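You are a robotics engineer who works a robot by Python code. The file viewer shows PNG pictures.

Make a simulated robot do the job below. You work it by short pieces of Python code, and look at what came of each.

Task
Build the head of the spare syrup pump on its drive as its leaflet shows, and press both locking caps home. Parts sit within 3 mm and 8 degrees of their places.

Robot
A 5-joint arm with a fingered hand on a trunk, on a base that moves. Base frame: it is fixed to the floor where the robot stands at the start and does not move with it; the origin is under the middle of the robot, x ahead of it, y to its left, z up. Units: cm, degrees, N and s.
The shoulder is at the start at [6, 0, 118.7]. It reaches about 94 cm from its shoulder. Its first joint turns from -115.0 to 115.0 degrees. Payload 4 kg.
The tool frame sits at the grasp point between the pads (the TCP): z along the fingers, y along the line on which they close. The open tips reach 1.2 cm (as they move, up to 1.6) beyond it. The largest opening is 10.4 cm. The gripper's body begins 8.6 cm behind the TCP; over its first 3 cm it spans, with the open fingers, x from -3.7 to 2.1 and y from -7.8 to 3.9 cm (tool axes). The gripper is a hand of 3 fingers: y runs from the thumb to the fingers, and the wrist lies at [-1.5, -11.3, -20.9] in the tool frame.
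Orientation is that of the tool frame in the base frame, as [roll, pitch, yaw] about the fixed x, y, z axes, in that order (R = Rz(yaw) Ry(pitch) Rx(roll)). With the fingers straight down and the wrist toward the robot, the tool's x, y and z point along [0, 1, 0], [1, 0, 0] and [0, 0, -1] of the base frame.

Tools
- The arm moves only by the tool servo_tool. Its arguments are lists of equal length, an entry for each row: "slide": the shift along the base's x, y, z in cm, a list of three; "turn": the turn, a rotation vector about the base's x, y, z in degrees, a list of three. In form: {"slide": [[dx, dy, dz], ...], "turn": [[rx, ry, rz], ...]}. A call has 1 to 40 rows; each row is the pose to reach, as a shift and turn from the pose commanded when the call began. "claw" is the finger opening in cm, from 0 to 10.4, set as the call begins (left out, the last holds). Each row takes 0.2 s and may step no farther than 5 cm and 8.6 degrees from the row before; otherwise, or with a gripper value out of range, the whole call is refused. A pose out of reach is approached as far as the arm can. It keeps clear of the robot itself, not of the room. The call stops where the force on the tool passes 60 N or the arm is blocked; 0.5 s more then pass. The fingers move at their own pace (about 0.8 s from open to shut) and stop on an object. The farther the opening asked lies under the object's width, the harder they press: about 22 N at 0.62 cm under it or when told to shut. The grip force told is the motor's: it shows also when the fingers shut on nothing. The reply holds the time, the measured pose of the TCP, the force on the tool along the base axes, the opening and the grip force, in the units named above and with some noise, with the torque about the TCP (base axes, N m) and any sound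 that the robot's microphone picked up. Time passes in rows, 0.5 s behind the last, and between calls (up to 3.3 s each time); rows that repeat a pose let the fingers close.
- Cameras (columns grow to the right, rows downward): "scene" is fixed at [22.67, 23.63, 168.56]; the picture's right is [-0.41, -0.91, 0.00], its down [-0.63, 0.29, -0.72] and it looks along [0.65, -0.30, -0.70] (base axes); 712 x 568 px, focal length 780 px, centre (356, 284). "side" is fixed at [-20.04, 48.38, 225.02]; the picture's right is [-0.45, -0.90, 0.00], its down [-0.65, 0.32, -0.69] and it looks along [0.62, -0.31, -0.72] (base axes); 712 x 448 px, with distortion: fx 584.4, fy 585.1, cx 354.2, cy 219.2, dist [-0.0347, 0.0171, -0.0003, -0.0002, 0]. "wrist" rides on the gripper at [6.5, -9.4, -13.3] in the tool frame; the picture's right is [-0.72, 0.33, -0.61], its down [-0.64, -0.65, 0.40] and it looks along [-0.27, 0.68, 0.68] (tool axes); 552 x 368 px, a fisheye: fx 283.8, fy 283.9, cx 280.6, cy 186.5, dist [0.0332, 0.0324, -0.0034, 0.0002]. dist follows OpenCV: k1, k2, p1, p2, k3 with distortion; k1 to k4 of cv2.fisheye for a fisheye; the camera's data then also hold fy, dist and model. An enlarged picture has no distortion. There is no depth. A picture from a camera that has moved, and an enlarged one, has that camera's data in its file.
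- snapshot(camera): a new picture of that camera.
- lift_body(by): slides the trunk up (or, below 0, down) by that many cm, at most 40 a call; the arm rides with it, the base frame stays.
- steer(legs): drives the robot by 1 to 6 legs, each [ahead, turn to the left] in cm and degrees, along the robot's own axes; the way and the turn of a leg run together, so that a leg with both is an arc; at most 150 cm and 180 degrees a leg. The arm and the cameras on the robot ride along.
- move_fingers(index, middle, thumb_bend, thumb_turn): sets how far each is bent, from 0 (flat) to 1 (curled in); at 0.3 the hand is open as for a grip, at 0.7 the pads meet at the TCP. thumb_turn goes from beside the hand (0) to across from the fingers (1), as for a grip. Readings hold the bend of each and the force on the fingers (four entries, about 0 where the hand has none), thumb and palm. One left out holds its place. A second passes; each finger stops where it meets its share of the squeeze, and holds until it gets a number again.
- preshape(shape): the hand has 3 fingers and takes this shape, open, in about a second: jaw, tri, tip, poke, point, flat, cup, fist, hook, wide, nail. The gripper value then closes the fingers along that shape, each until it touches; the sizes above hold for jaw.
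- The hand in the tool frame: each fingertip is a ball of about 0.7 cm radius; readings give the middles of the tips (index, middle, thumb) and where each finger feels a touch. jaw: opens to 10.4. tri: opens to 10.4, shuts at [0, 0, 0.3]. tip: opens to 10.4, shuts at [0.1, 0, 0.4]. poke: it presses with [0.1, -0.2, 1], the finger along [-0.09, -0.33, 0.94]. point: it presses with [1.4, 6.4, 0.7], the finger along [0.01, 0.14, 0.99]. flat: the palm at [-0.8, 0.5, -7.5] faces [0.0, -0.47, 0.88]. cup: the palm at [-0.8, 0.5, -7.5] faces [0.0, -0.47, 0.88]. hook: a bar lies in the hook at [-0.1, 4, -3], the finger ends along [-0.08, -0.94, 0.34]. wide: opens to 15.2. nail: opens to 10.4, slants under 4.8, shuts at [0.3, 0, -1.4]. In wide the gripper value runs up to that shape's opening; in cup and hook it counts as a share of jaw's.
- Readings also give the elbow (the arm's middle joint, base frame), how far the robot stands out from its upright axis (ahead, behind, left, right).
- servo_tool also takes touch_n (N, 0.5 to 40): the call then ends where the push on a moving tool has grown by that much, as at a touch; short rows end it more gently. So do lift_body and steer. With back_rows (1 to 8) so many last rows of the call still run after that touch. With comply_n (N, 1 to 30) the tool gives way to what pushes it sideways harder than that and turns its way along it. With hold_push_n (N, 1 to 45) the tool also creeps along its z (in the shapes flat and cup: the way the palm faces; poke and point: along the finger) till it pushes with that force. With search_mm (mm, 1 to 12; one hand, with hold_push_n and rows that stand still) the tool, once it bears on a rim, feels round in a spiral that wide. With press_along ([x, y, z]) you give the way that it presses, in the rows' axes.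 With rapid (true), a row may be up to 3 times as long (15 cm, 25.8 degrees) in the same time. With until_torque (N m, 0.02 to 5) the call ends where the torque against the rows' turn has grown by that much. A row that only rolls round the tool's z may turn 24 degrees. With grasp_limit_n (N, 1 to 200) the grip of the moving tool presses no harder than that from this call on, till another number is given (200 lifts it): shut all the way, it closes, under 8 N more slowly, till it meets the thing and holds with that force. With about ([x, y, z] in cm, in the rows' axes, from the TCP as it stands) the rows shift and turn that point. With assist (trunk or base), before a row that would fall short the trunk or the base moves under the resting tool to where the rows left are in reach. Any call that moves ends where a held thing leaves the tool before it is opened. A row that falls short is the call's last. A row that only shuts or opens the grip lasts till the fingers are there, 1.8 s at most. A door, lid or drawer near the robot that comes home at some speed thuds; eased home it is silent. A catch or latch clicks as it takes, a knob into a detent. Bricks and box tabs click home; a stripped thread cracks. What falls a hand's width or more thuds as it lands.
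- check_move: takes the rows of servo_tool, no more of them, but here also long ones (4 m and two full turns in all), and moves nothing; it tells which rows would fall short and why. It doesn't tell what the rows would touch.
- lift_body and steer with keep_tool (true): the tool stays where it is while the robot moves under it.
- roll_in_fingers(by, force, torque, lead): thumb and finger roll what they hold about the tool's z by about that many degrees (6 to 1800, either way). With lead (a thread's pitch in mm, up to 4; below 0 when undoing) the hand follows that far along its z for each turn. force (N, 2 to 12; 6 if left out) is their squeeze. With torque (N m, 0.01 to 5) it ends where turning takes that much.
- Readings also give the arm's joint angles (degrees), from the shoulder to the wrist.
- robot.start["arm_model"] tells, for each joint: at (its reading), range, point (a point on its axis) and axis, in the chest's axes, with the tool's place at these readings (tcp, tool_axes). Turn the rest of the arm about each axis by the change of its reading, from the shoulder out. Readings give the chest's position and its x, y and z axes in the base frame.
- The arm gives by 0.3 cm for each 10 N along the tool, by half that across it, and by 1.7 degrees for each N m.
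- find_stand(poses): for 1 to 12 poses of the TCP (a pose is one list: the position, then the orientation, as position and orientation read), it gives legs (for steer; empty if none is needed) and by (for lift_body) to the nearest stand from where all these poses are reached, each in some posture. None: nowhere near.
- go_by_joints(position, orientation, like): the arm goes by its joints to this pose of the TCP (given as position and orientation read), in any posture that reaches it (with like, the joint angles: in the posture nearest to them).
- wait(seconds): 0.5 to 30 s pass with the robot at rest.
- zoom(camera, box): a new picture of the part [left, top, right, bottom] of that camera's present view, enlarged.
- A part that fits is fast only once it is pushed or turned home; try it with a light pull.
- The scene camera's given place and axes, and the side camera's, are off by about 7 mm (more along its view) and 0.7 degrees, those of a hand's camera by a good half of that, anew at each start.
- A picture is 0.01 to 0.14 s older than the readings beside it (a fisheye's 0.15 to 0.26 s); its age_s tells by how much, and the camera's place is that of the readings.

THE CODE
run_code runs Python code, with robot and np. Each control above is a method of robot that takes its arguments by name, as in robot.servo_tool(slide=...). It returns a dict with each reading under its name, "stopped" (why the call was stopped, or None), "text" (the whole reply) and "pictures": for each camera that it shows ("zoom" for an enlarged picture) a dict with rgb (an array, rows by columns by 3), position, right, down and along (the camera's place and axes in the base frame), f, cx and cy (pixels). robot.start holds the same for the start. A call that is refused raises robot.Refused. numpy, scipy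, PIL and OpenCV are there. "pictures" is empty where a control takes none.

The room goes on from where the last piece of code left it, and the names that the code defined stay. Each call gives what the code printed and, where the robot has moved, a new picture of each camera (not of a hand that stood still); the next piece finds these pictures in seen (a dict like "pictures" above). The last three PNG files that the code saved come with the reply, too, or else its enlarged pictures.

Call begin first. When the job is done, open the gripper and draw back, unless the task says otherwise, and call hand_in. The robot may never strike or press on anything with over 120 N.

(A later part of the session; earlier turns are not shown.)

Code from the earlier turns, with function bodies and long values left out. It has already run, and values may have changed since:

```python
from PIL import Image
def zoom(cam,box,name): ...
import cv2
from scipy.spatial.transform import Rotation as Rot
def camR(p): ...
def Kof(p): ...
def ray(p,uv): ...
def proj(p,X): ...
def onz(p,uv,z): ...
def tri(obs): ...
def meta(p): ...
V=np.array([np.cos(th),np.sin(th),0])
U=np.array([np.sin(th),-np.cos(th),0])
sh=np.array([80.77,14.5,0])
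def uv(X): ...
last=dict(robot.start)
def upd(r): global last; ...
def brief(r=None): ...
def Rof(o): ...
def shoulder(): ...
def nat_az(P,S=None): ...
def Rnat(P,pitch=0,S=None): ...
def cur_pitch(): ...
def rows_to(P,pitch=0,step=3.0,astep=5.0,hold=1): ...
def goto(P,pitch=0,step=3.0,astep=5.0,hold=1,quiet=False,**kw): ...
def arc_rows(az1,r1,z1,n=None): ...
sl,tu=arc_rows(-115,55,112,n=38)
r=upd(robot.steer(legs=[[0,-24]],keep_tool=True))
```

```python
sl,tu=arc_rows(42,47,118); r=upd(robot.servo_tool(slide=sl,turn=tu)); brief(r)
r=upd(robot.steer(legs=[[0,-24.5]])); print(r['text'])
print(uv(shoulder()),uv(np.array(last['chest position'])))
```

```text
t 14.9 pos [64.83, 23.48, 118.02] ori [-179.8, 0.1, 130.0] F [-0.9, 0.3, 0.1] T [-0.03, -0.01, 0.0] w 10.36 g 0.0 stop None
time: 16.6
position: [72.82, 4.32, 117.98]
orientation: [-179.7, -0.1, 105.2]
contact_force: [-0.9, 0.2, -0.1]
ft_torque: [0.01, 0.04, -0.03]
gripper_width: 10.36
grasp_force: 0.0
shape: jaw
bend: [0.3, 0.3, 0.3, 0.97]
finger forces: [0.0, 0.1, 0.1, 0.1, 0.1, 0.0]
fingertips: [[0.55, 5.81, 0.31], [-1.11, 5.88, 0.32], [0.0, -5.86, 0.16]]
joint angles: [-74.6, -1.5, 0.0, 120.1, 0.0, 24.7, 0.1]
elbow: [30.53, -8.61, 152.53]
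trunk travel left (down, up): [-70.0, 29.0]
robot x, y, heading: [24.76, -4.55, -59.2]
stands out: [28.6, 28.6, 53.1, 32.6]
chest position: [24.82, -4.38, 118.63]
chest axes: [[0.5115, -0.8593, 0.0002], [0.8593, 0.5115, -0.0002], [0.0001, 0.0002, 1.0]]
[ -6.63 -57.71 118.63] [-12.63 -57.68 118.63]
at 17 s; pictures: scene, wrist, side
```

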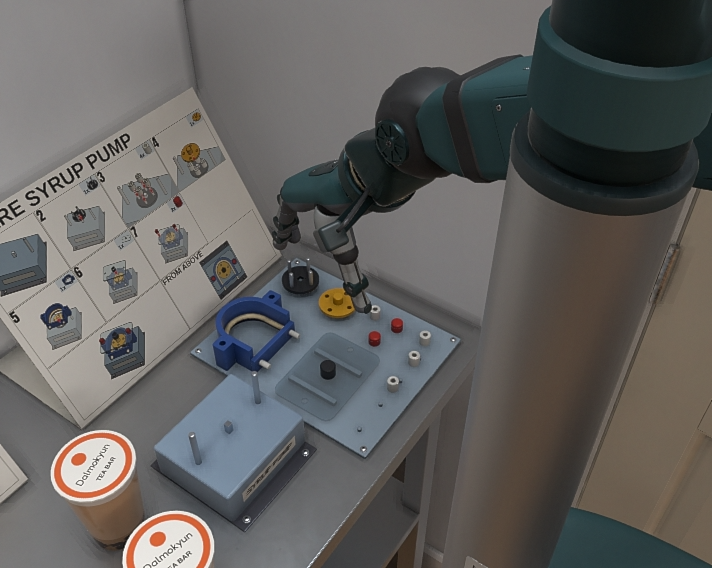

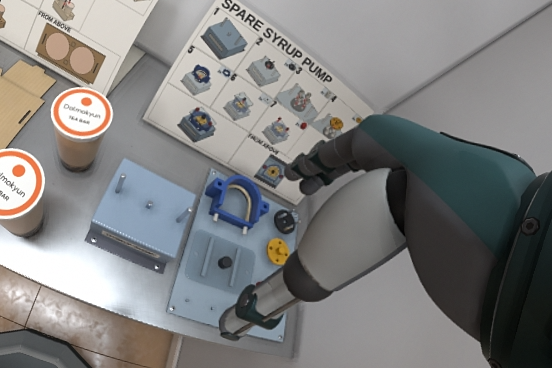

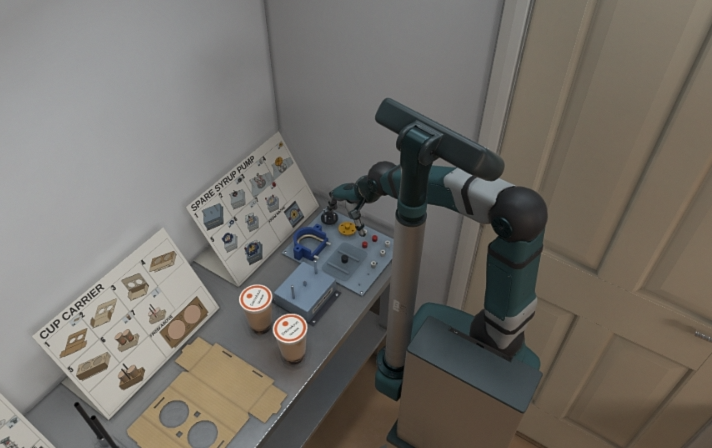

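```python
import pickle
def W(u,v,z): return sh+u*U+v*V+np.array([0,0,z])
PICS={}
def snap(cam='wrist'):
    r=upd(robot.snapshot(camera=cam)); p=r['pictures'][cam]; return p
def look(X,half,cam='wrist',name=None,key=None,base=None):
    b=base or snap(cam)
    X=np.array(X,float); c=proj(b,X); dist=np.linalg.norm(X-b['position'])
    h=half*b['f']/dist
    H,Wd=b['rgb'].shape[:2]
    box=[max(0,c[0]-h),max(0,c[1]-h),min(Wd,c[0]+h),min(H,c[1]+h)]
    r=upd(robot.zoom(camera=cam,box=[int(round(x)) for x in box])); p=dict(r['pictures']['zoom'])
    p['tcp']=np.array(last['position']);p['ori']=np.array(last['orientation']);p['cam']=cam
    if name: Image.fromarray(p['rgb']).save(name)
    if key: PICS[key]=p
    return p
r=goto(W(3,-1,102),hold=2)
r=robot.snapshot(camera='wrist'); print(r.keys()); print(r['text'])
p=look(W(0,0,90),8,name='a.png',key='d1'); print(meta(p))
p=look(W(0,0,89.5),2,name='b.png',key='d1s'); print(meta(p))
```

```text
t 18.6 pos [81.45, 11.47, 102.16] ori [-179.9, 0.0, 110.0] F [0.0, 0.1, 0.5] T [0.02, -0.02, 0.01] w 10.37 g 0.0 stop None
dict_keys(['stopped', 'text', 'taken', 'pictures'])
taken
{'position': array([ 70.27,  14.47, 115.44]), 'right': array([ 0.55, -0.57,  0.61]), 'down': array([-0.4 , -0.82, -0.4 ]), 'along': array([ 0.73, -0.02, -0.68]), 'f': 736.3, 'cx': 610.7, 'cy': 61.8, 'age_s': 0.183, 'tcp': array([ 81.45,  11.47, 102.16]), 'ori': array([-179.9,    0. ,  110. ]), 'cam': 'wrist'}
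{'position': array([ 70.27,  14.47, 115.44]), 'right': array([ 0.55, -0.57,  0.61]), 'down': array([-0.4 , -0.82, -0.4 ]), 'along': array([ 0.73, -0.02, -0.68]), 'f': 2059.2, 'cx': 1103.8, 'cy': -238.5, 'age_s': 0.183, 'tcp': array([ 81.45,  11.47, 102.16]), 'ori': array([-179.9,    0. ,  110. ]), 'cam': 'wrist'}
at 19 s; pictures: scene, wrist, side, a.png, b.png
```

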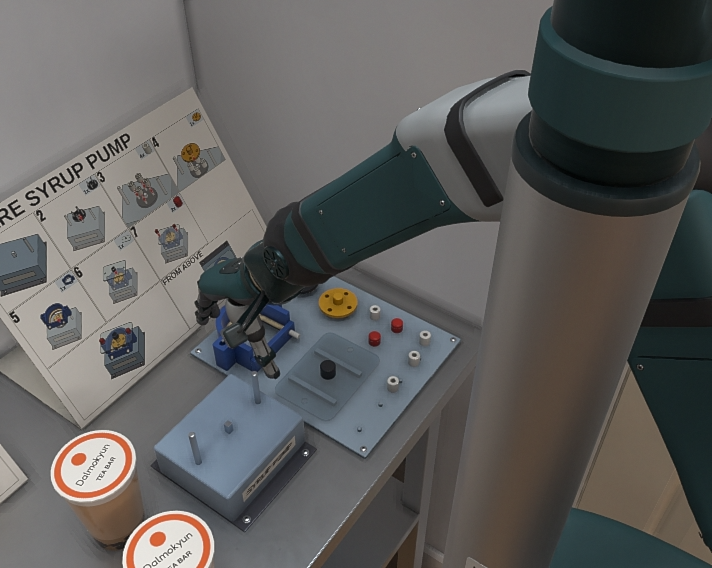

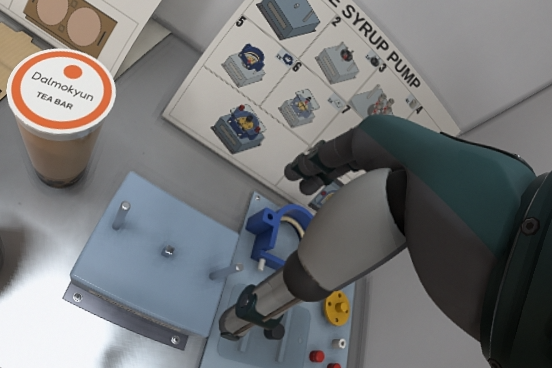

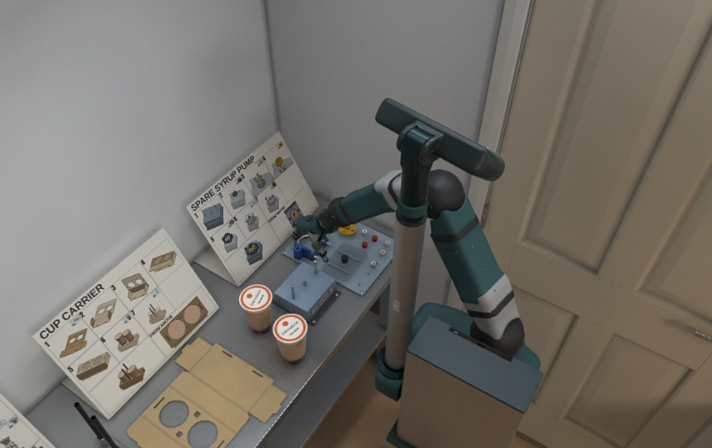

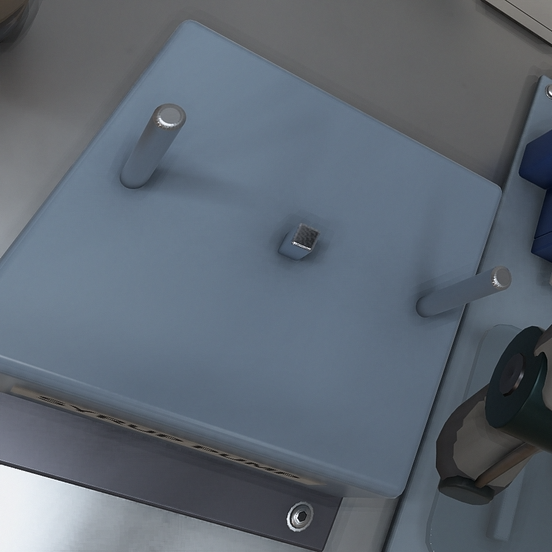

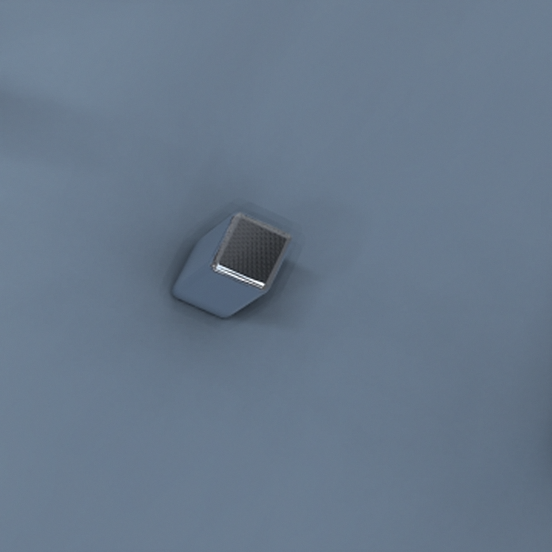

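```python
np.set_printoptions(precision=3,suppress=True,linewidth=160)
for i in range(4):
    r=upd(robot.wait(seconds=0.5)); p=snap(); brief(r); print(p['position'],p['right'],p['along'])
    Rt=Rof(r['orientation']).as_matrix(); print('   cam in tool',Rt.T@(p['position']-r['position']), (camR(p)@Rt).ravel())
print(uv(onz(PICS['d1s'],[(235,211),(293,235),(267,291),(212,269)],89.8)[0]))
Q=np.array([uv(x) for x in onz(PICS['d1s'],[(235,211),(293,235),(267,291),(212,269)],89.8)]);print(Q)
```

```text
t 19.1 pos [81.47, 11.48, 102.17] ori [-179.9, 0.0, 110.0] F [0.4, 0.5, -0.6] T [-0.02, -0.02, 0.02] w 10.37 g 0.1 stop None
[ 70.28  14.48 115.45] [ 0.551 -0.567  0.613] [ 0.734 -0.021 -0.679]
   cam in tool [  6.646  -9.512 -13.263] [-0.721  0.323 -0.613 -0.638 -0.655  0.405 -0.271  0.683  0.678]
t 19.6 pos [81.46, 11.48, 102.17] ori [-179.9, 0.0, 110.0] F [0.9, 0.4, 0.3] T [-0.01, 0.02, 0.02] w 10.37 g 0.1 stop None
[ 70.27  14.48 115.45] [ 0.551 -0.567  0.613] [ 0.734 -0.021 -0.679]
   cam in tool [  6.646  -9.512 -13.263] [-0.721  0.323 -0.613 -0.638 -0.655  0.405 -0.271  0.683  0.678]
t 20.1 pos [81.46, 11.48, 102.18] ori [-179.9, 0.0, 110.0] F [0.1, 0.1, -0.7] T [0.0, 0.02, 0.01] w 10.37 g 0.0 stop None
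[ 70.27  14.48 115.45] [ 0.551 -0.567  0.613] [ 0.734 -0.021 -0.679]
   cam in tool [  6.646  -9.512 -13.253] [-0.721  0.323 -0.613 -0.638 -0.655  0.405 -0.271  0.683  0.678]
t 20.6 pos [81.46, 11.48, 102.17] ori [-179.9, 0.0, 110.0] F [1.1, -0.5, -0.3] T [0.01, -0.05, 0.0] w 10.37 g 0.1 stop None
[ 70.27  14.48 115.45] [ 0.551 -0.567  0.613] [ 0.734 -0.021 -0.679]
   cam in tool [  6.646  -9.512 -13.263] [-0.721  0.323 -0.613 -0.638 -0.655  0.405 -0.271  0.683  0.678]
[-0.869  0.331 89.8  ]
[[-0.869  0.331 89.8  ]
 [-0.117  0.35  89.8  ]
 [-0.115 -0.394 89.8  ]
 [-0.812 -0.411 89.8  ]]
at 21 s; pictures: scene, wrist, side
```

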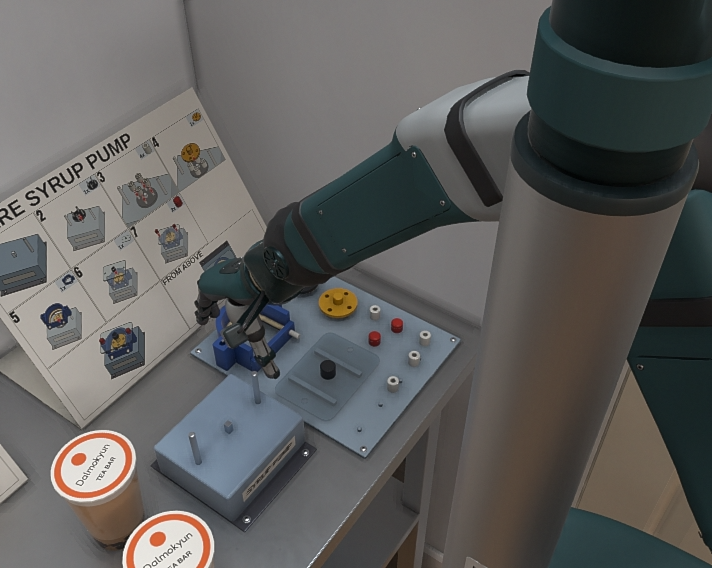

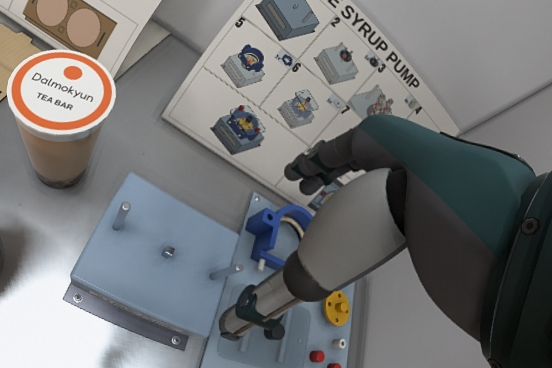

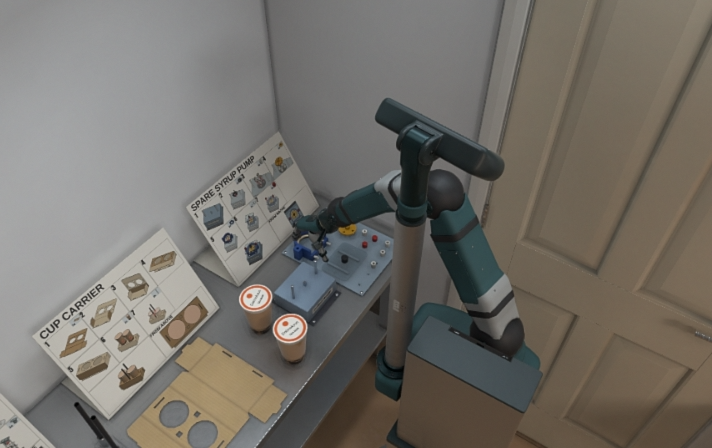

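```python
from scipy.optimize import least_squares
AM=robot.start['arm_model']
def fk_chest(q):
    P=np.array(AM['tcp'],float);Rm=Rot.from_matrix(np.array(AM['tool_axes']).T)
    for i in [6,5,3,1,0]:
        a=np.array(AM['axis'][i],float);a/=np.linalg.norm(a);c=np.array(AM['point'][i],float)
        Ri=Rot.from_rotvec(a*(q[i]-AM['at'][i]),degrees=True);P=c+Ri.apply(P-c);Rm=Ri*Rm
    return P,Rm
def fk(q):
    P,Rm=fk_chest(q);C=Rot.from_matrix(np.array(last['chest axes']).T)
    return np.array(last['chest position'])+C.apply(P),C*Rm
P,Rm=fk(last['joint angles']);print(P,Rm.as_euler('xyz',degrees=True),last['position'],last['orientation'],last['joint angles'])
def ik(P,pitch=0,roll=0):
    q0=np.array(last['joint angles'],float)
    def mk(x): return np.array([x[0],x[1],0,x[2],0,143.04-pitch-x[1]-x[2],roll])
    s=least_squares(lambda x: fk(mk(x))[0]-P,[q0[0],q0[1],q0[3]])
    return mk(s.x),np.linalg.norm(s.fun)
def go_pr(P,pitch=0,roll=0,hold=2,quiet=False,**kw):
    q0=np.array(last['joint angles'],float);Pf,Rf=fk(q0)
    p0=143.04-q0[1]-q0[3]-q0[5];r0=q0[6];P=np.array(P,float)
    q1,e=ik(P,pitch,roll);assert e<0.05
    ang=np.degrees((fk(q1)[1]*Rf.inv()).magnitude())
    n=int(max(1,np.ceil(np.linalg.norm(P-Pf)/3),np.ceil(ang/5)))
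    sl=[];tu=[]
    for i in range(1,n+1):
        s=i/n;q,e=ik(Pf+(P-Pf)*s,p0+(pitch-p0)*s,r0+(roll-r0)*s);Q,Rq=fk(q)
        sl.append((Q-Pf).tolist());tu.append((Rq*Rf.inv()).as_rotvec(degrees=True).tolist())
    for i in range(hold): sl.append(sl[-1]);tu.append(tu[-1])
    r=upd(robot.servo_tool(slide=sl,turn=tu,**kw))
    if not quiet: brief(r)
    return r
q,e=ik(W(0,0,100));print(q,e,fk(q)[1].as_euler('xyz',degrees=True),Rnat(W(0,0,100)).as_euler('xyz',degrees=True))
q,e=ik(W(0,0,100),20,0);print(q,e,fk(q)[1].as_matrix()[:,2])
# leaflet plane
LP0=W(0,19.85,82.3);Lup=(W(0,32.0,110.2)-LP0);Lup/=np.linalg.norm(Lup);print(Lup)
CAL=[]
def calshot():
    b=snap(); rec={'tcp':np.array(last['position']),'ori':np.array(last['orientation']),'q':last['joint angles'],'fk':fk(last['joint angles']),'b':b,'z':[]}
    for X,h in [(LP0+2*U+12*Lup,10),(LP0+12*U+16*Lup,10),(W(0,0,90),8),(W(0,-8.5,82.5),8)]:
        c=proj(b,X)
        if 20<c[0]<530 and 10<c[1]<360: rec['z'].append(look(X,h,base=b))
    CAL.append(rec)
calshot()
```

```text
[ 81.44   11.468 102.115] [-179.906    0.002  109.922] [81.46, 11.48, 102.17] [-179.9, 0.0, 110.0] [-79.1, 28.5, 0.0, 109.0, 0.0, 5.6, 0.0]
[-82.142  31.608   0.    108.141   0.      3.292   0.   ] 2.9601609100642846e-10 [-179.966    0.001  112.964] [180.      0.    112.975]
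[-82.142  31.313   0.    121.678   0.    -29.951   0.   ] 2.7751060459832982e-12 [ 0.314  0.133 -0.94 ]
[0.342 0.206 0.917]
at 21 s; pictures: 051_zoom.png, 052_zoom.png, 053_zoom.png
```

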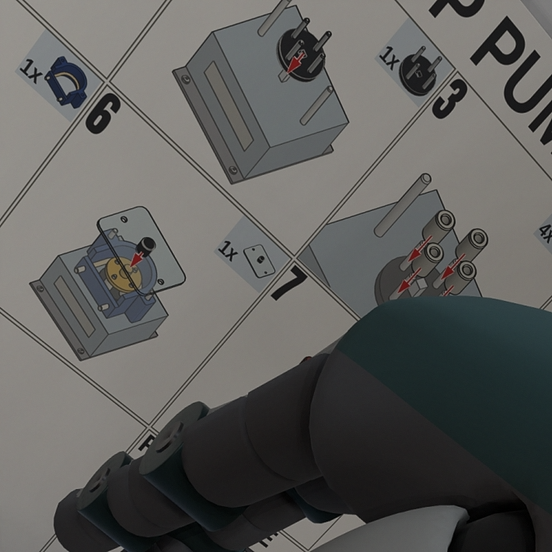

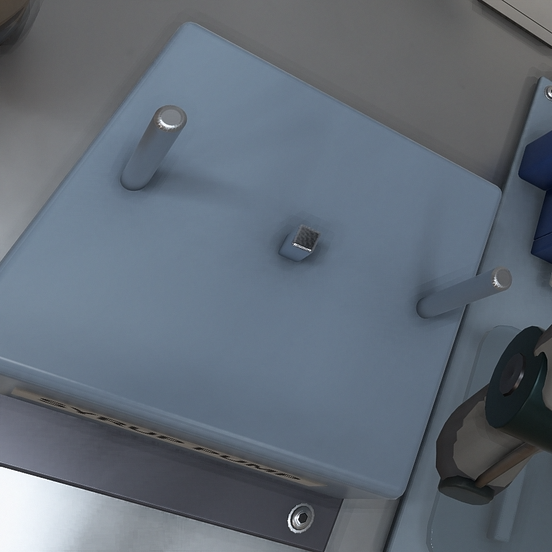

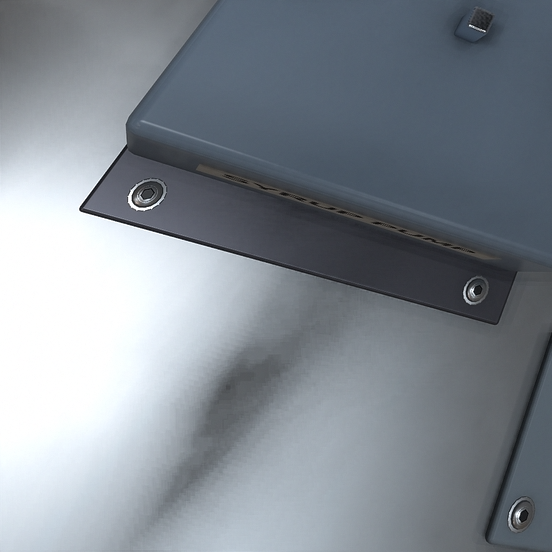

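```python
for (u,v,z,pi,ro) in [(0,4,104,0,0),(8,8,104,0,0),(14,-4,106,0,0),(4,2,106,22,0),(4,2,106,-18,0),(4,2,107,0,28),(4,2,107,0,-28),(8,7,107,20,-25),(8,7,107,-10,25),(0,9,111,10,0),(5,-10,105,15,15),(2,8,104,12,25),(2,4,105,-12,-22),(-1,8,103,0,0)]:
    r=go_pr(W(u,v,z),pi,ro,hold=4)
    if r['stopped'] or 'out of reach' in r['text']: print(r['text']);break
    calshot()
for c in CAL:
    Rt=Rof(c['ori']).as_matrix();p=c['b']
    Rf=c['fk'][1].as_matrix()
    print(Rt.T@(p['position']-c['tcp']),Rf.T@(p['position']-c['fk'][0]),(Rot.from_matrix(camR(p)@Rt)*Rot.from_matrix(camR(CAL[0]['b'])@Rof(CAL[0]['ori']).as_matrix()).inv()).as_rotvec(degrees=True))
Image.fromarray(CAL[-1]['z'][0]['rgb']).save('a.png')
```

```text
t 22.1 pos [84.41, 16.63, 103.95] ori [179.8, -0.3, 113.1] F [0.4, 0.4, -0.1] T [-0.01, -0.03, -0.02] w 10.37 g 0.2 stop None
t 23.6 pos [91.47, 11.58, 103.88] ori [-179.6, 0.4, 107.7] F [0.4, 0.0, -1.1] T [0.01, -0.01, -0.02] w 10.37 g 0.1 stop None
t 25.5 pos [84.53, 0.36, 105.95] ori [179.9, -0.2, 98.2] F [0.8, -0.1, 0.4] T [-0.02, 0.0, 0.0] w 10.37 g 0.0 stop None
t 27.4 pos [84.72, 12.23, 105.75] ori [158.3, 0.1, 109.4] F [-0.6, 0.1, 0.3] T [0.01, -0.02, -0.02] w 10.37 g 0.0 stop None
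t 29.9 pos [84.43, 12.09, 105.98] ori [-162.0, -0.1, 109.3] F [0.2, -0.4, -0.6] T [0.0, -0.02, -0.02] w 10.37 g 0.1 stop None
t 32.2 pos [84.59, 12.23, 106.98] ori [-176.5, -16.2, 85.3] F [0.1, -0.4, -0.3] T [-0.03, 0.02, -0.01] w 10.37 g 0.2 stop None
t 35.5 pos [84.7, 12.04, 107.26] ori [-176.6, 16.3, 134.0] F [-0.8, -0.1, 0.4] T [-0.02, -0.04, 0.0] w 10.37 g 0.2 stop None
t 37.4 pos [90.88, 11.16, 107.18] ori [162.7, 20.8, 122.7] F [-0.6, -0.3, -0.3] T [0.01, 0.01, 0.01] w 10.37 g 0.1 stop None
t 40.7 pos [91.02, 11.32, 106.97] ori [-168.0, -11.2, 83.2] F [-0.1, 0.0, -0.4] T [0.0, 0.0, 0.0] w 10.37 g 0.0 stop None
t 43.2 pos [88.26, 19.14, 111.12] ori [170.0, -0.2, 113.9] F [0.9, 0.0, -0.3] T [0.0, -0.02, -0.03] w 10.37 g 0.2 stop None
t 45.5 pos [74.9, 5.14, 105.26] ori [165.9, -11.9, 95.1] F [-0.2, 0.2, -0.3] T [-0.04, -0.01, -0.03] w 10.37 g 0.1 stop None
t 47.8 pos [88.66, 17.01, 103.62] ori [170.8, -18.4, 94.2] F [-0.1, 0.6, -0.4] T [0.04, 0.0, 0.0] w 10.37 g 0.0 stop None
t 50.9 pos [85.41, 14.89, 105.18] ori [-166.3, 9.2, 133.2] F [0.1, 0.0, 0.3] T [-0.03, 0.06, 0.03] w 10.37 g 0.1 stop None
t 52.8 pos [87.01, 19.57, 102.89] ori [179.9, -0.1, 114.8] F [0.4, -0.7, -0.5] T [-0.03, -0.01, 0.01] w 10.37 g 0.0 stop None
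[  6.646  -9.512 -13.263] [  6.638  -9.497 -13.32 ] [0. 0. 0.]
[  6.421  -9.518 -13.29 ] [  6.441  -9.501 -13.289] [-0.065  0.128  0.398]
[  6.485  -9.425 -13.4  ] [  6.469  -9.449 -13.235] [-0.143  0.089  0.045]
[  6.551  -9.496 -13.414] [  6.514  -9.49  -13.321] [-0.179  0.098  0.377]
[  6.331  -9.592 -13.322] [  6.414  -9.566 -13.405] [-0.159  0.204  0.239]
[  6.633  -9.557 -13.412] [  6.603  -9.518 -13.36 ] [-0.111  0.12   0.273]
[  6.373  -9.499 -13.432] [  6.481  -9.445 -13.423] [-0.054 -0.01   0.063]
[  6.634  -9.545 -13.243] [  6.465  -9.496 -13.317] [-0.155  0.262  0.285]
[  6.718  -9.614 -13.062] [  6.622  -9.566 -13.259] [-0.091 -0.076  0.192]
[  6.463  -9.528 -13.206] [  6.477  -9.519 -13.259] [-0.002  0.133  0.185]
[  6.455  -9.585 -13.233] [  6.452  -9.553 -13.255] [-0.054  0.26   0.173]
[  6.483  -9.53  -13.282] [  6.556  -9.445 -13.346] [-0.057  0.116  0.111]
[  6.37   -9.388 -13.466] [  6.479  -9.491 -13.428] [-0.095  0.127  0.138]
[  6.607  -9.61  -13.263] [  6.623  -9.5   -13.267] [-0.155  0.099  0.124]
[  6.414  -9.516 -13.395] [  6.383  -9.525 -13.318] [-0.026  0.14   0.221]
at 53 s; pictures: scene, wrist, side, a.png
```

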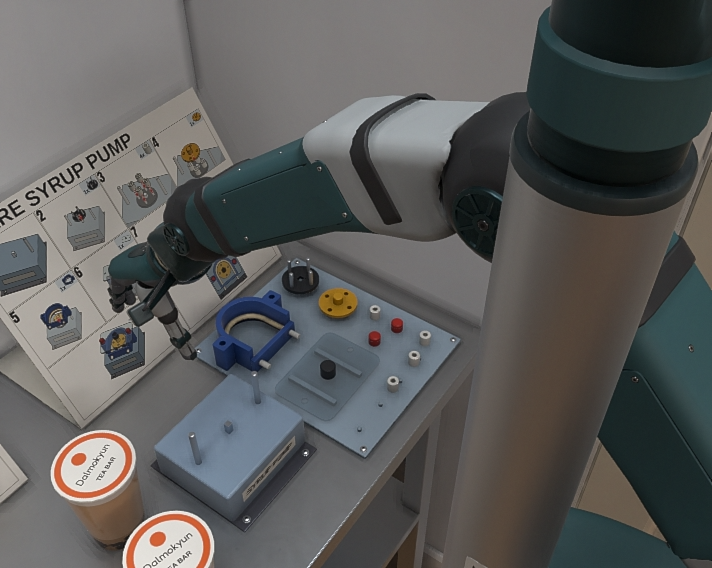

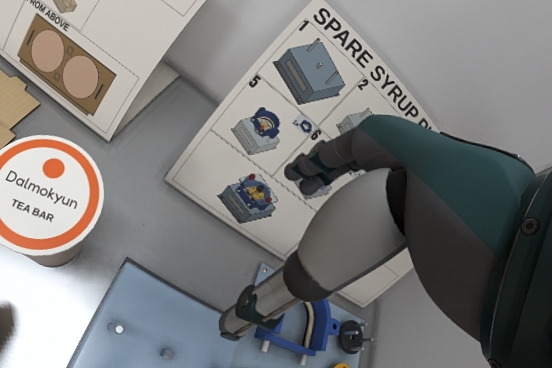

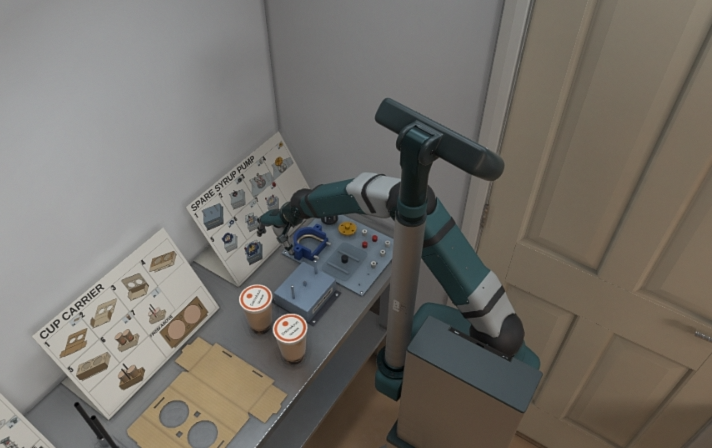

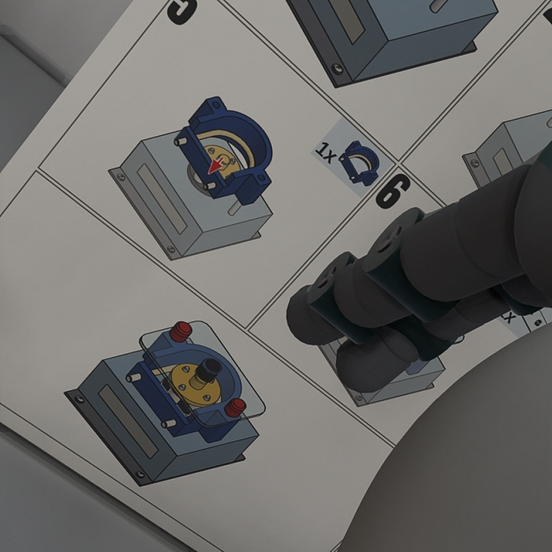

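```python
LN=np.cross(U,Lup)
def rectify(p,O,ex,ey,xr,yr,ppc):
    xs=np.arange(xr[0],xr[1],1/ppc);ys=np.arange(yr[1],yr[0],-1/ppc)
    gx,gy=np.meshgrid(xs,ys);X=O+gx[...,None]*ex+gy[...,None]*ey
    c=(X.reshape(-1,3)-p['position'])@camR(p).T
    if p.get('model'): u=proj(p,X.reshape(-1,3))
    else: u=np.c_[c[:,0]/c[:,2]*p['f']+p['cx'],c[:,1]/c[:,2]*p.get('fy',p['f'])+p['cy']]
    u=u.reshape(gx.shape+(2,)).astype(np.float32)
    return cv2.remap(p['rgb'],u[...,0],u[...,1],cv2.INTER_CUBIC),u
sift=cv2.SIFT_create(contrastThreshold=0.02)
views=[]
for i,c in enumerate(CAL):
    for p in c['z'][:2]:
        im,u=rectify(p,LP0,U,Lup,(-10,25),(0,28),22)
        g=cv2.cvtColor(im,cv2.COLOR_RGB2GRAY)
        if (g>0).mean()<0.05: continue
        m=cv2.erode((g>0).astype(np.uint8),np.ones((15,15)))
        k,d=sift.detectAndCompute(g,m)
        if len(k)<20: continue
        xy=np.array([q.pt for q in k]);px=np.array([cv2.getRectSubPix(u[...,j].copy(),(1,1),(float(a),float(b)))[0,0] for a,b in xy for j in (0,1)]).reshape(-1,2)
        views.append(dict(i=i,p=p,xy=xy,d=d,px=px))
print(len(views),[len(v['xy']) for v in views])
bf=cv2.BFMatcher();pairs=[]
for a in range(len(views)):
    for b in range(a+1,len(views)):
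        A,B=views[a],views[b]
        if A['i']==B['i']: continue
        ms=[m for m,n in bf.knnMatch(A['d'],B['d'],k=2) if m.distance<0.7*n.distance and np.linalg.norm(A['xy'][m.queryIdx]-B['xy'][m.trainIdx])<40]
        if len(ms)<15: continue
        ia=np.array([m.queryIdx for m in ms]);ib=np.array([m.trainIdx for m in ms])
        H,inl=cv2.findHomography(A['xy'][ia],B['xy'][ib],cv2.RANSAC,0.8);inl=inl.ravel()>0
        if inl.sum()<12: continue
        ia,ib=ia[inl],ib[inl]
        s=np.random.permutation(len(ia))[:40]
        pairs.append((a,b,A['px'][ia[s]],B['px'][ib[s]]))
print(len(pairs),sum(len(p[2]) for p in pairs))
def ncam(p,px): return np.c_[(px[:,0]-p['cx'])/p['f'],(px[:,1]-p['cy'])/p['f'],np.ones(len(px))]
def ortho(M): return Rot.from_matrix(M).as_matrix()
NOM_T=np.array([6.5,-9.5,-13.31]);
NOM_R=Rot.from_matrix([camR(c['b'])@Rof(c['ori']).as_matrix() for c in CAL]).mean().as_matrix()
NOM_T=np.mean([Rof(c['ori']).as_matrix().T@(c['b']['position']-c['tcp']) for c in CAL],0);print(NOM_T,NOM_R)
def toolpose(c,src):
    if src=='cam':
        Rt=ortho(camR(c['b']).T@NOM_R);return c['b']['position']-Rt@NOM_T,Rt
    if src=='tcp': return c['tcp'],Rof(c['ori']).as_matrix()
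    if src=='fk': return c['fk'][0],c['fk'][1].as_matrix()
def solve(src):
    TP=[toolpose(c,src) for c in CAL];n=len(CAL)
    def res(x):
        dt=x[:3];Rc=Rot.from_rotvec(x[3:6],degrees=True).as_matrix()@NOM_R
        N=LN+x[6]*U+x[7]*Lup;O=LP0+x[8]*LN
        d=x[9:].reshape(n,6);C=[];
        for i in range(n):
            Rt=Rot.from_rotvec(d[i,3:],degrees=True).as_matrix()@TP[i][1];C.append((TP[i][0]+d[i,:3]+Rt@(NOM_T+dt),Rc@Rt.T))
        out=[]
        for a,b,pa,pb in pairs:
            Xs=[]
            for v,px in((views[a],pa),(views[b],pb)):
                o,Rm=C[v['i']];dd=ncam(v['p'],px)@Rm;Xs.append(o+dd*(((O-o)@N)/(dd@N))[:,None])
            e=Xs[0]-Xs[1];out.append(e@U/0.04);out.append(e@Lup/0.04)
        out+= [d[:,:3].ravel()/0.08,d[:,3:].ravel()/0.12,dt/0.4,x[3:6]/0.4]
        return np.concatenate(out)
    s=least_squares(res,np.zeros(9+6*n))
    d=s.x[9:].reshape(n,6);cov=np.linalg.inv(s.jac.T@s.jac)
    print(src,'dt',s.x[:3],'dr',s.x[3:6],'plane',s.x[6:9],'rms',np.sqrt(np.mean(s.fun**2))*0.04,'pose dev',d.std(0),'sig',np.sqrt(np.diag(cov))[:6])
    return s
SOL={k:solve(k) for k in('cam','tcp','fk')}
```

```text
30 [395, 416, 368, 314, 418, 514, 330, 458, 439, 572, 401, 417, 373, 614, 349, 302, 394, 500, 405, 680, 416, 351, 426, 564, 409, 460, 308, 109, 329, 191]
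394 14655
[  6.506  -9.528 -13.312] [[-0.719  0.326 -0.613]
 [-0.641 -0.653  0.404]
 [-0.268  0.684  0.679]]
cam dt [-0.265 -0.147  0.365] dr [ 0.494 -0.057 -0.11 ] plane [-0.018  0.114  1.527] rms 0.008699618325290186 pose dev [0.085 0.086 0.072 0.059 0.067 0.067] sig [0.074 0.083 0.101 0.095 0.092 0.124]
tcp dt [-0.078 -0.168  0.141] dr [ 0.432 -0.094 -0.117] plane [-0.018  0.112  1.417] rms 0.008760934261491533 pose dev [0.075 0.094 0.079 0.078 0.054 0.098] sig [0.074 0.083 0.101 0.095 0.092 0.123]
fk dt [-0.129 -0.135  0.262] dr [ 0.372 -0.061 -0.089] plane [-0.017  0.112  1.276] rms 0.008679879157467475 pose dev [0.071 0.07  0.051 0.046 0.065 0.055] sig [0.074 0.083 0.101 0.095 0.092 0.123]
at 53 s; pictures: none, as the robot has not moved
```

```python
_tp=toolpose
def toolpose(c,src):
    if src!='avg': return _tp(c,src)
    T=[_tp(c,k) for k in('cam','tcp','fk')];w=np.array([.28,.28,.44])
    return sum(t[0]*x for t,x in zip(T,w)),Rot.from_matrix([t[1] for t in T]).mean(w).as_matrix()
s=solve('avg');SOL['avg']=s
CT=NOM_T+s.x[:3];CR=Rot.from_rotvec(s.x[3:6],degrees=True).as_matrix()@NOM_R
def setcam(p,P,Rt):
    p=dict(p);p['position']=P+Rt@CT;M=CR@Rt.T;p['right'],p['down'],p['along']=M;p['P']=P;p['Rt']=Rt;return p
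d=s.x[9:].reshape(-1,6)
for i,c in enumerate(CAL):
    P,Rt=toolpose(c,'avg');P=P+d[i,:3];Rt=Rot.from_rotvec(d[i,3:],degrees=True).as_matrix()@Rt
    c['zz']=[setcam(p,P,Rt) for p in c['z']]
def patch(p,u,v,z,h=1.0,n=100):
    return rectify(p,W(u,v,z),U,V,(-h,h-1e-6),(-h+1e-6,h),n/2/h)[0]
def inview(p,X,m=15):
    c=proj(p,X);return m<c[0]<p['rgb'].shape[1]-m and m<c[1]<p['rgb'].shape[0]-m
def mosaic(ims,nc):
    h,w=ims[0].shape[:2];nr=-(-len(ims)//nc);M=np.zeros((nr*(h+2),nc*(w+2),3),np.uint8)
    for i,im in enumerate(ims): M[i//nc*(h+2):i//nc*(h+2)+h,i%nc*(w+2):i%nc*(w+2)+w]=im[:h,:w]
    return M
def cross(im):
    im=im.copy();h,w=im.shape[:2]
    im[h//2,::3]=(255,0,0);im[::3,w//2]=(255,0,0);return im
def show_feat(u,v,z,h=0.8):
    ims=[]
    for c in CAL:
        for p in c['zz'][2:]:
            if inview(p,W(u,v,z)): ims.append(cross(patch(p,u,v,z,h)));break
        else: ims.append(np.zeros((100,100,3),np.uint8))
    return ims+[np.zeros((100,100,3),np.uint8)]
Image.fromarray(mosaic(show_feat(-5.8,0,94)+show_feat(-0.3,0,89.8)+show_feat(5.2,0,94),8)).save('a.png')
```

```text
avg dt [-0.153 -0.147  0.257] dr [ 0.423 -0.069 -0.103] plane [-0.017  0.113  1.386] rms 0.008659563836743284 pose dev [0.068 0.075 0.05  0.047 0.049 0.054] sig [0.074 0.083 0.101 0.095 0.092 0.123]
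at 53 s; pictures: a.png
```

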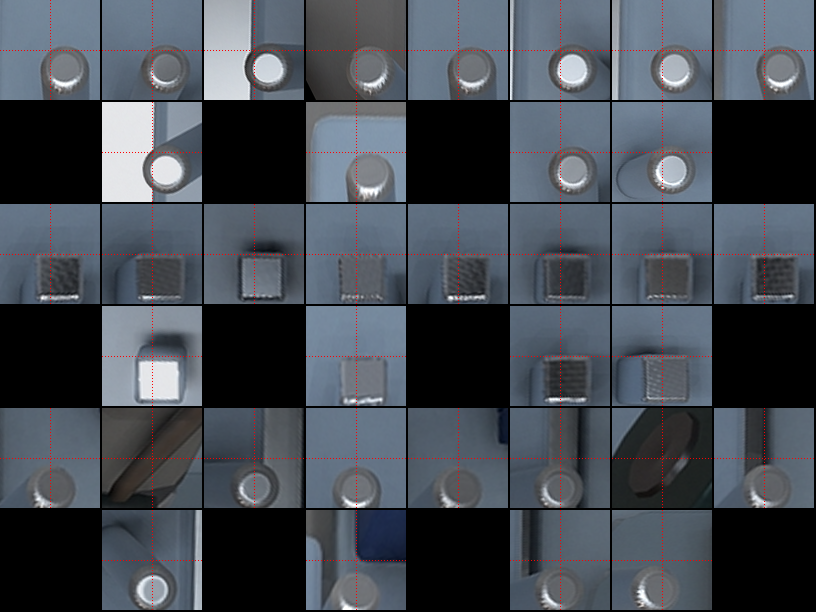

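```python
sh=W(-0.19,-0.38,0); th=np.radians(30.1); V=np.array([np.cos(th),np.sin(th),0]); U=np.array([np.sin(th),-np.cos(th),0])
CH=[]
_upd=upd
def best_pose(b=None):
    c={'tcp':np.array(last['position']),'ori':np.array(last['orientation']),'fk':fk(last['joint angles']),'b':b or snap()}
    return toolpose(c,'avg')
def wlook(X,half,name=None,key=None,b=None):
    b=b or snap();P,Rt=best_pose(b)
    p=setcam(look(X,half,base=setcam(b,P,Rt)),P,Rt)
    if name: Image.fromarray(p['rgb']).save(name)
    if key: PICS[key]=p
    return p
def grid(p,u,v,z,h,ppc=None,step=1.0,n=700):
    ppc=ppc or n/2/h
    im=rectify(p,W(0,0,z),U,V,(u-h,u+h-1e-6),(v-h+1e-6,v+h),ppc)[0].copy()
    for g in np.arange(np.ceil((u-h)/step)*step,u+h,step):
        x=int(round((g-u+h)*ppc));
        if x<im.shape[1]: im[::4,x]=(0,255,0);cv2.putText(im,'%g'%g,(x+2,12),0,0.4,(255,255,0),1)
    for g in np.arange(np.ceil((v-h)/step)*step,v+h,step):
        y=int(round((v+h-g)*ppc));
        if y<im.shape[0]: im[y,::4]=(0,255,0);cv2.putText(im,'%g'%g,(2,y-2),0,0.4,(255,255,0),1)
    return im
def save(im,name): Image.fromarray(im).save(name)
go_pr(W(10,2,104),0,0);go_pr(W(28,6,101),0,0,hold=4)
b=snap()
p=wlook(W(29.8,13,84.5),4.5,'a.png','rot1',b);p=wlook(W(29,5,84.5),4,'b.png','yel1',b);p=wlook(W(17,12,85),8,'c.png','hou1',b)
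```

```text
t 54.3 pos [87.33, 6.84, 104.0] ori [-179.8, 0.1, 104.2] F [0.3, 0.2, -0.6] T [-0.02, 0.01, -0.01] w 10.37 g 0.0 stop None
t 56.8 pos [99.72, -7.02, 101.38] ori [-179.9, 0.1, 90.8] F [-0.5, -0.8, 0.9] T [-0.01, 0.01, -0.01] w 10.37 g 0.0 stop None
at 57 s; pictures: scene, wrist, side, a.png, b.png, c.png
```

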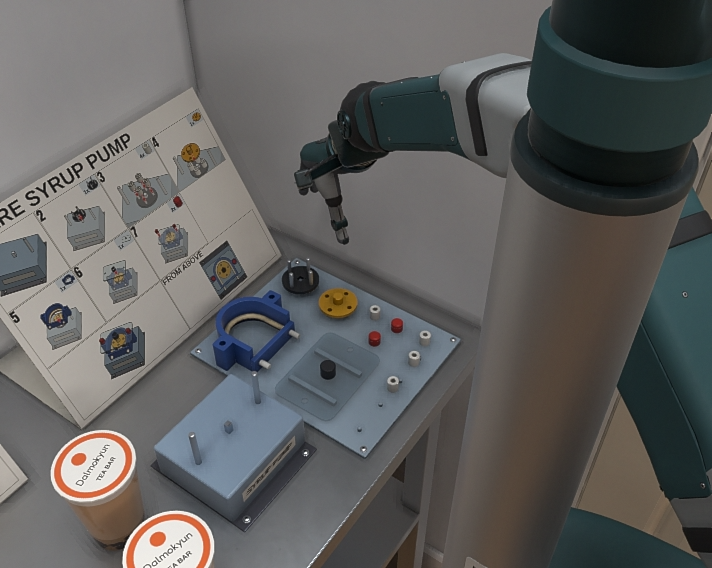

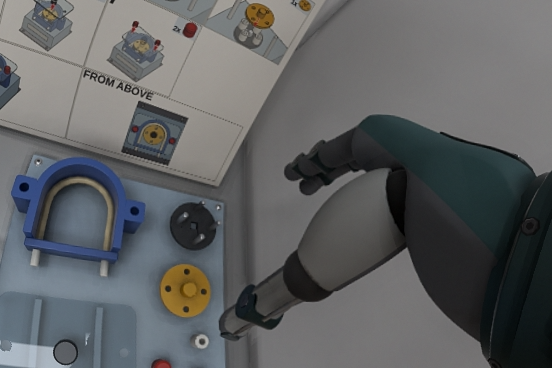

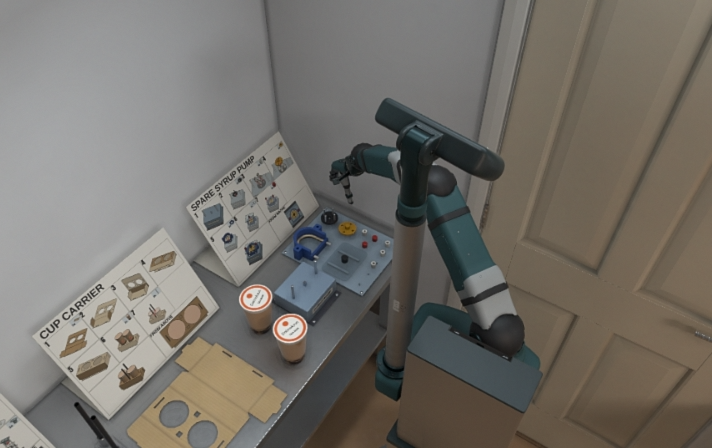

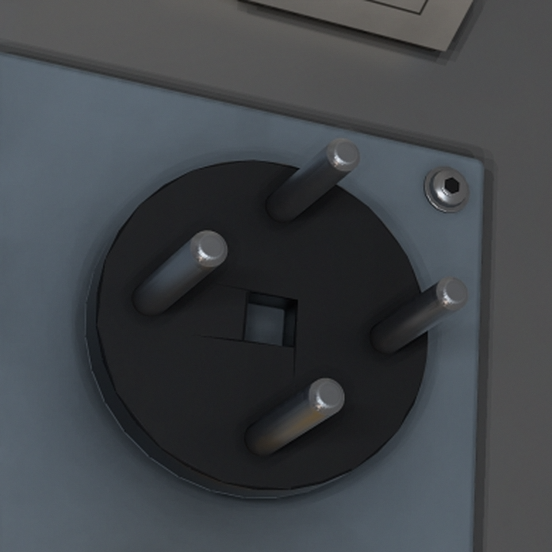

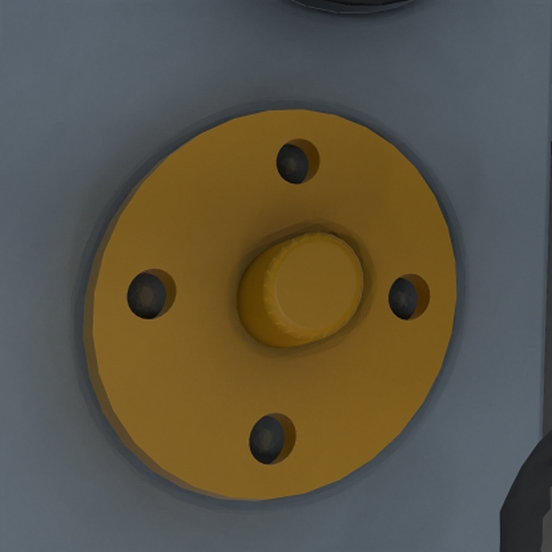

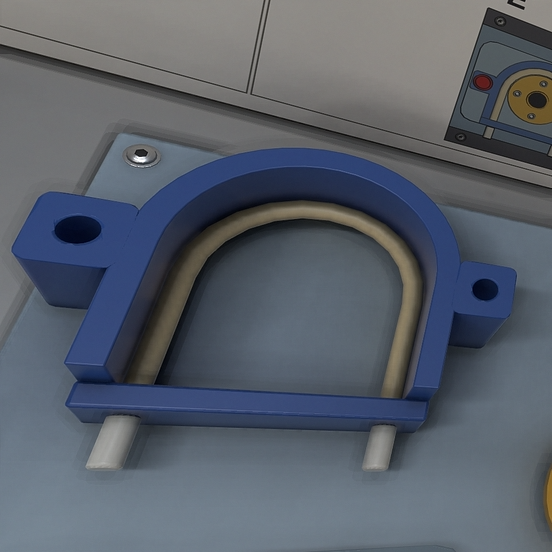

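```python
T={'rot':(29.8,13,84.5,4.5),'yel':(29,5,84.5,4),'hou':(17,12,85,8),'cov':(17,-2,84.5,8),'rA':(29,-2.5,84,5),'rB':(28,-9,84,5),'rC':(21,-10.3,84,3)}
def survey(tag):
    b=snap();P,Rt=best_pose(b);bb=setcam(b,P,Rt)
    for k,(u,v,z,h) in T.items():
        if inview(bb,W(u,v,z),10): wlook(W(u,v,z),h,None,k+tag,b)
survey('1')
go_pr(W(17,5,100),0,0,hold=4);survey('2')
go_pr(W(15,-12,100),0,0,hold=4);survey('3')
go_pr(W(29,-7,99),0,0,hold=4);survey('4')
print(PICS.keys())
def half(k,s=276): return cv2.resize(PICS[k]['rgb'],(s,s),interpolation=cv2.INTER_AREA) if k in PICS else np.zeros((s,s,3),np.uint8)
save(mosaic([half(k+t,200) for t in '1234' for k in T],7),'a.png')
```

```text
t 58.8 pos [93.34, 2.46, 99.91] ori [179.7, -0.2, 99.0] F [-0.4, -0.1, 0.0] T [0.01, 0.02, 0.0] w 10.37 g 0.1 stop None
t 60.9 pos [77.21, -4.61, 99.79] ori [-179.7, 0.2, 94.1] F [0.4, 0.6, 0.3] T [0.0, 0.02, -0.01] w 10.37 g 0.1 stop None
t 63.1 pos [88.92, -13.99, 98.88] ori [-180.0, 0.0, 84.3] F [0.1, 0.5, -0.8] T [0.03, 0.03, 0.01] w 10.37 g 0.0 stop None
dict_keys(['d1', 'd1s', 'rot1', 'yel1', 'hou1', 'cov1', 'rA1', 'rot2', 'yel2', 'hou2', 'cov2', 'rA2', 'rot3', 'yel3', 'hou3', 'cov3', 'rA3', 'rB3', 'rC3', 'rot4', 'yel4', 'hou4', 'cov4', 'rA4', 'rB4', 'rC4'])
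at 63 s; pictures: scene, wrist, side, a.png
```

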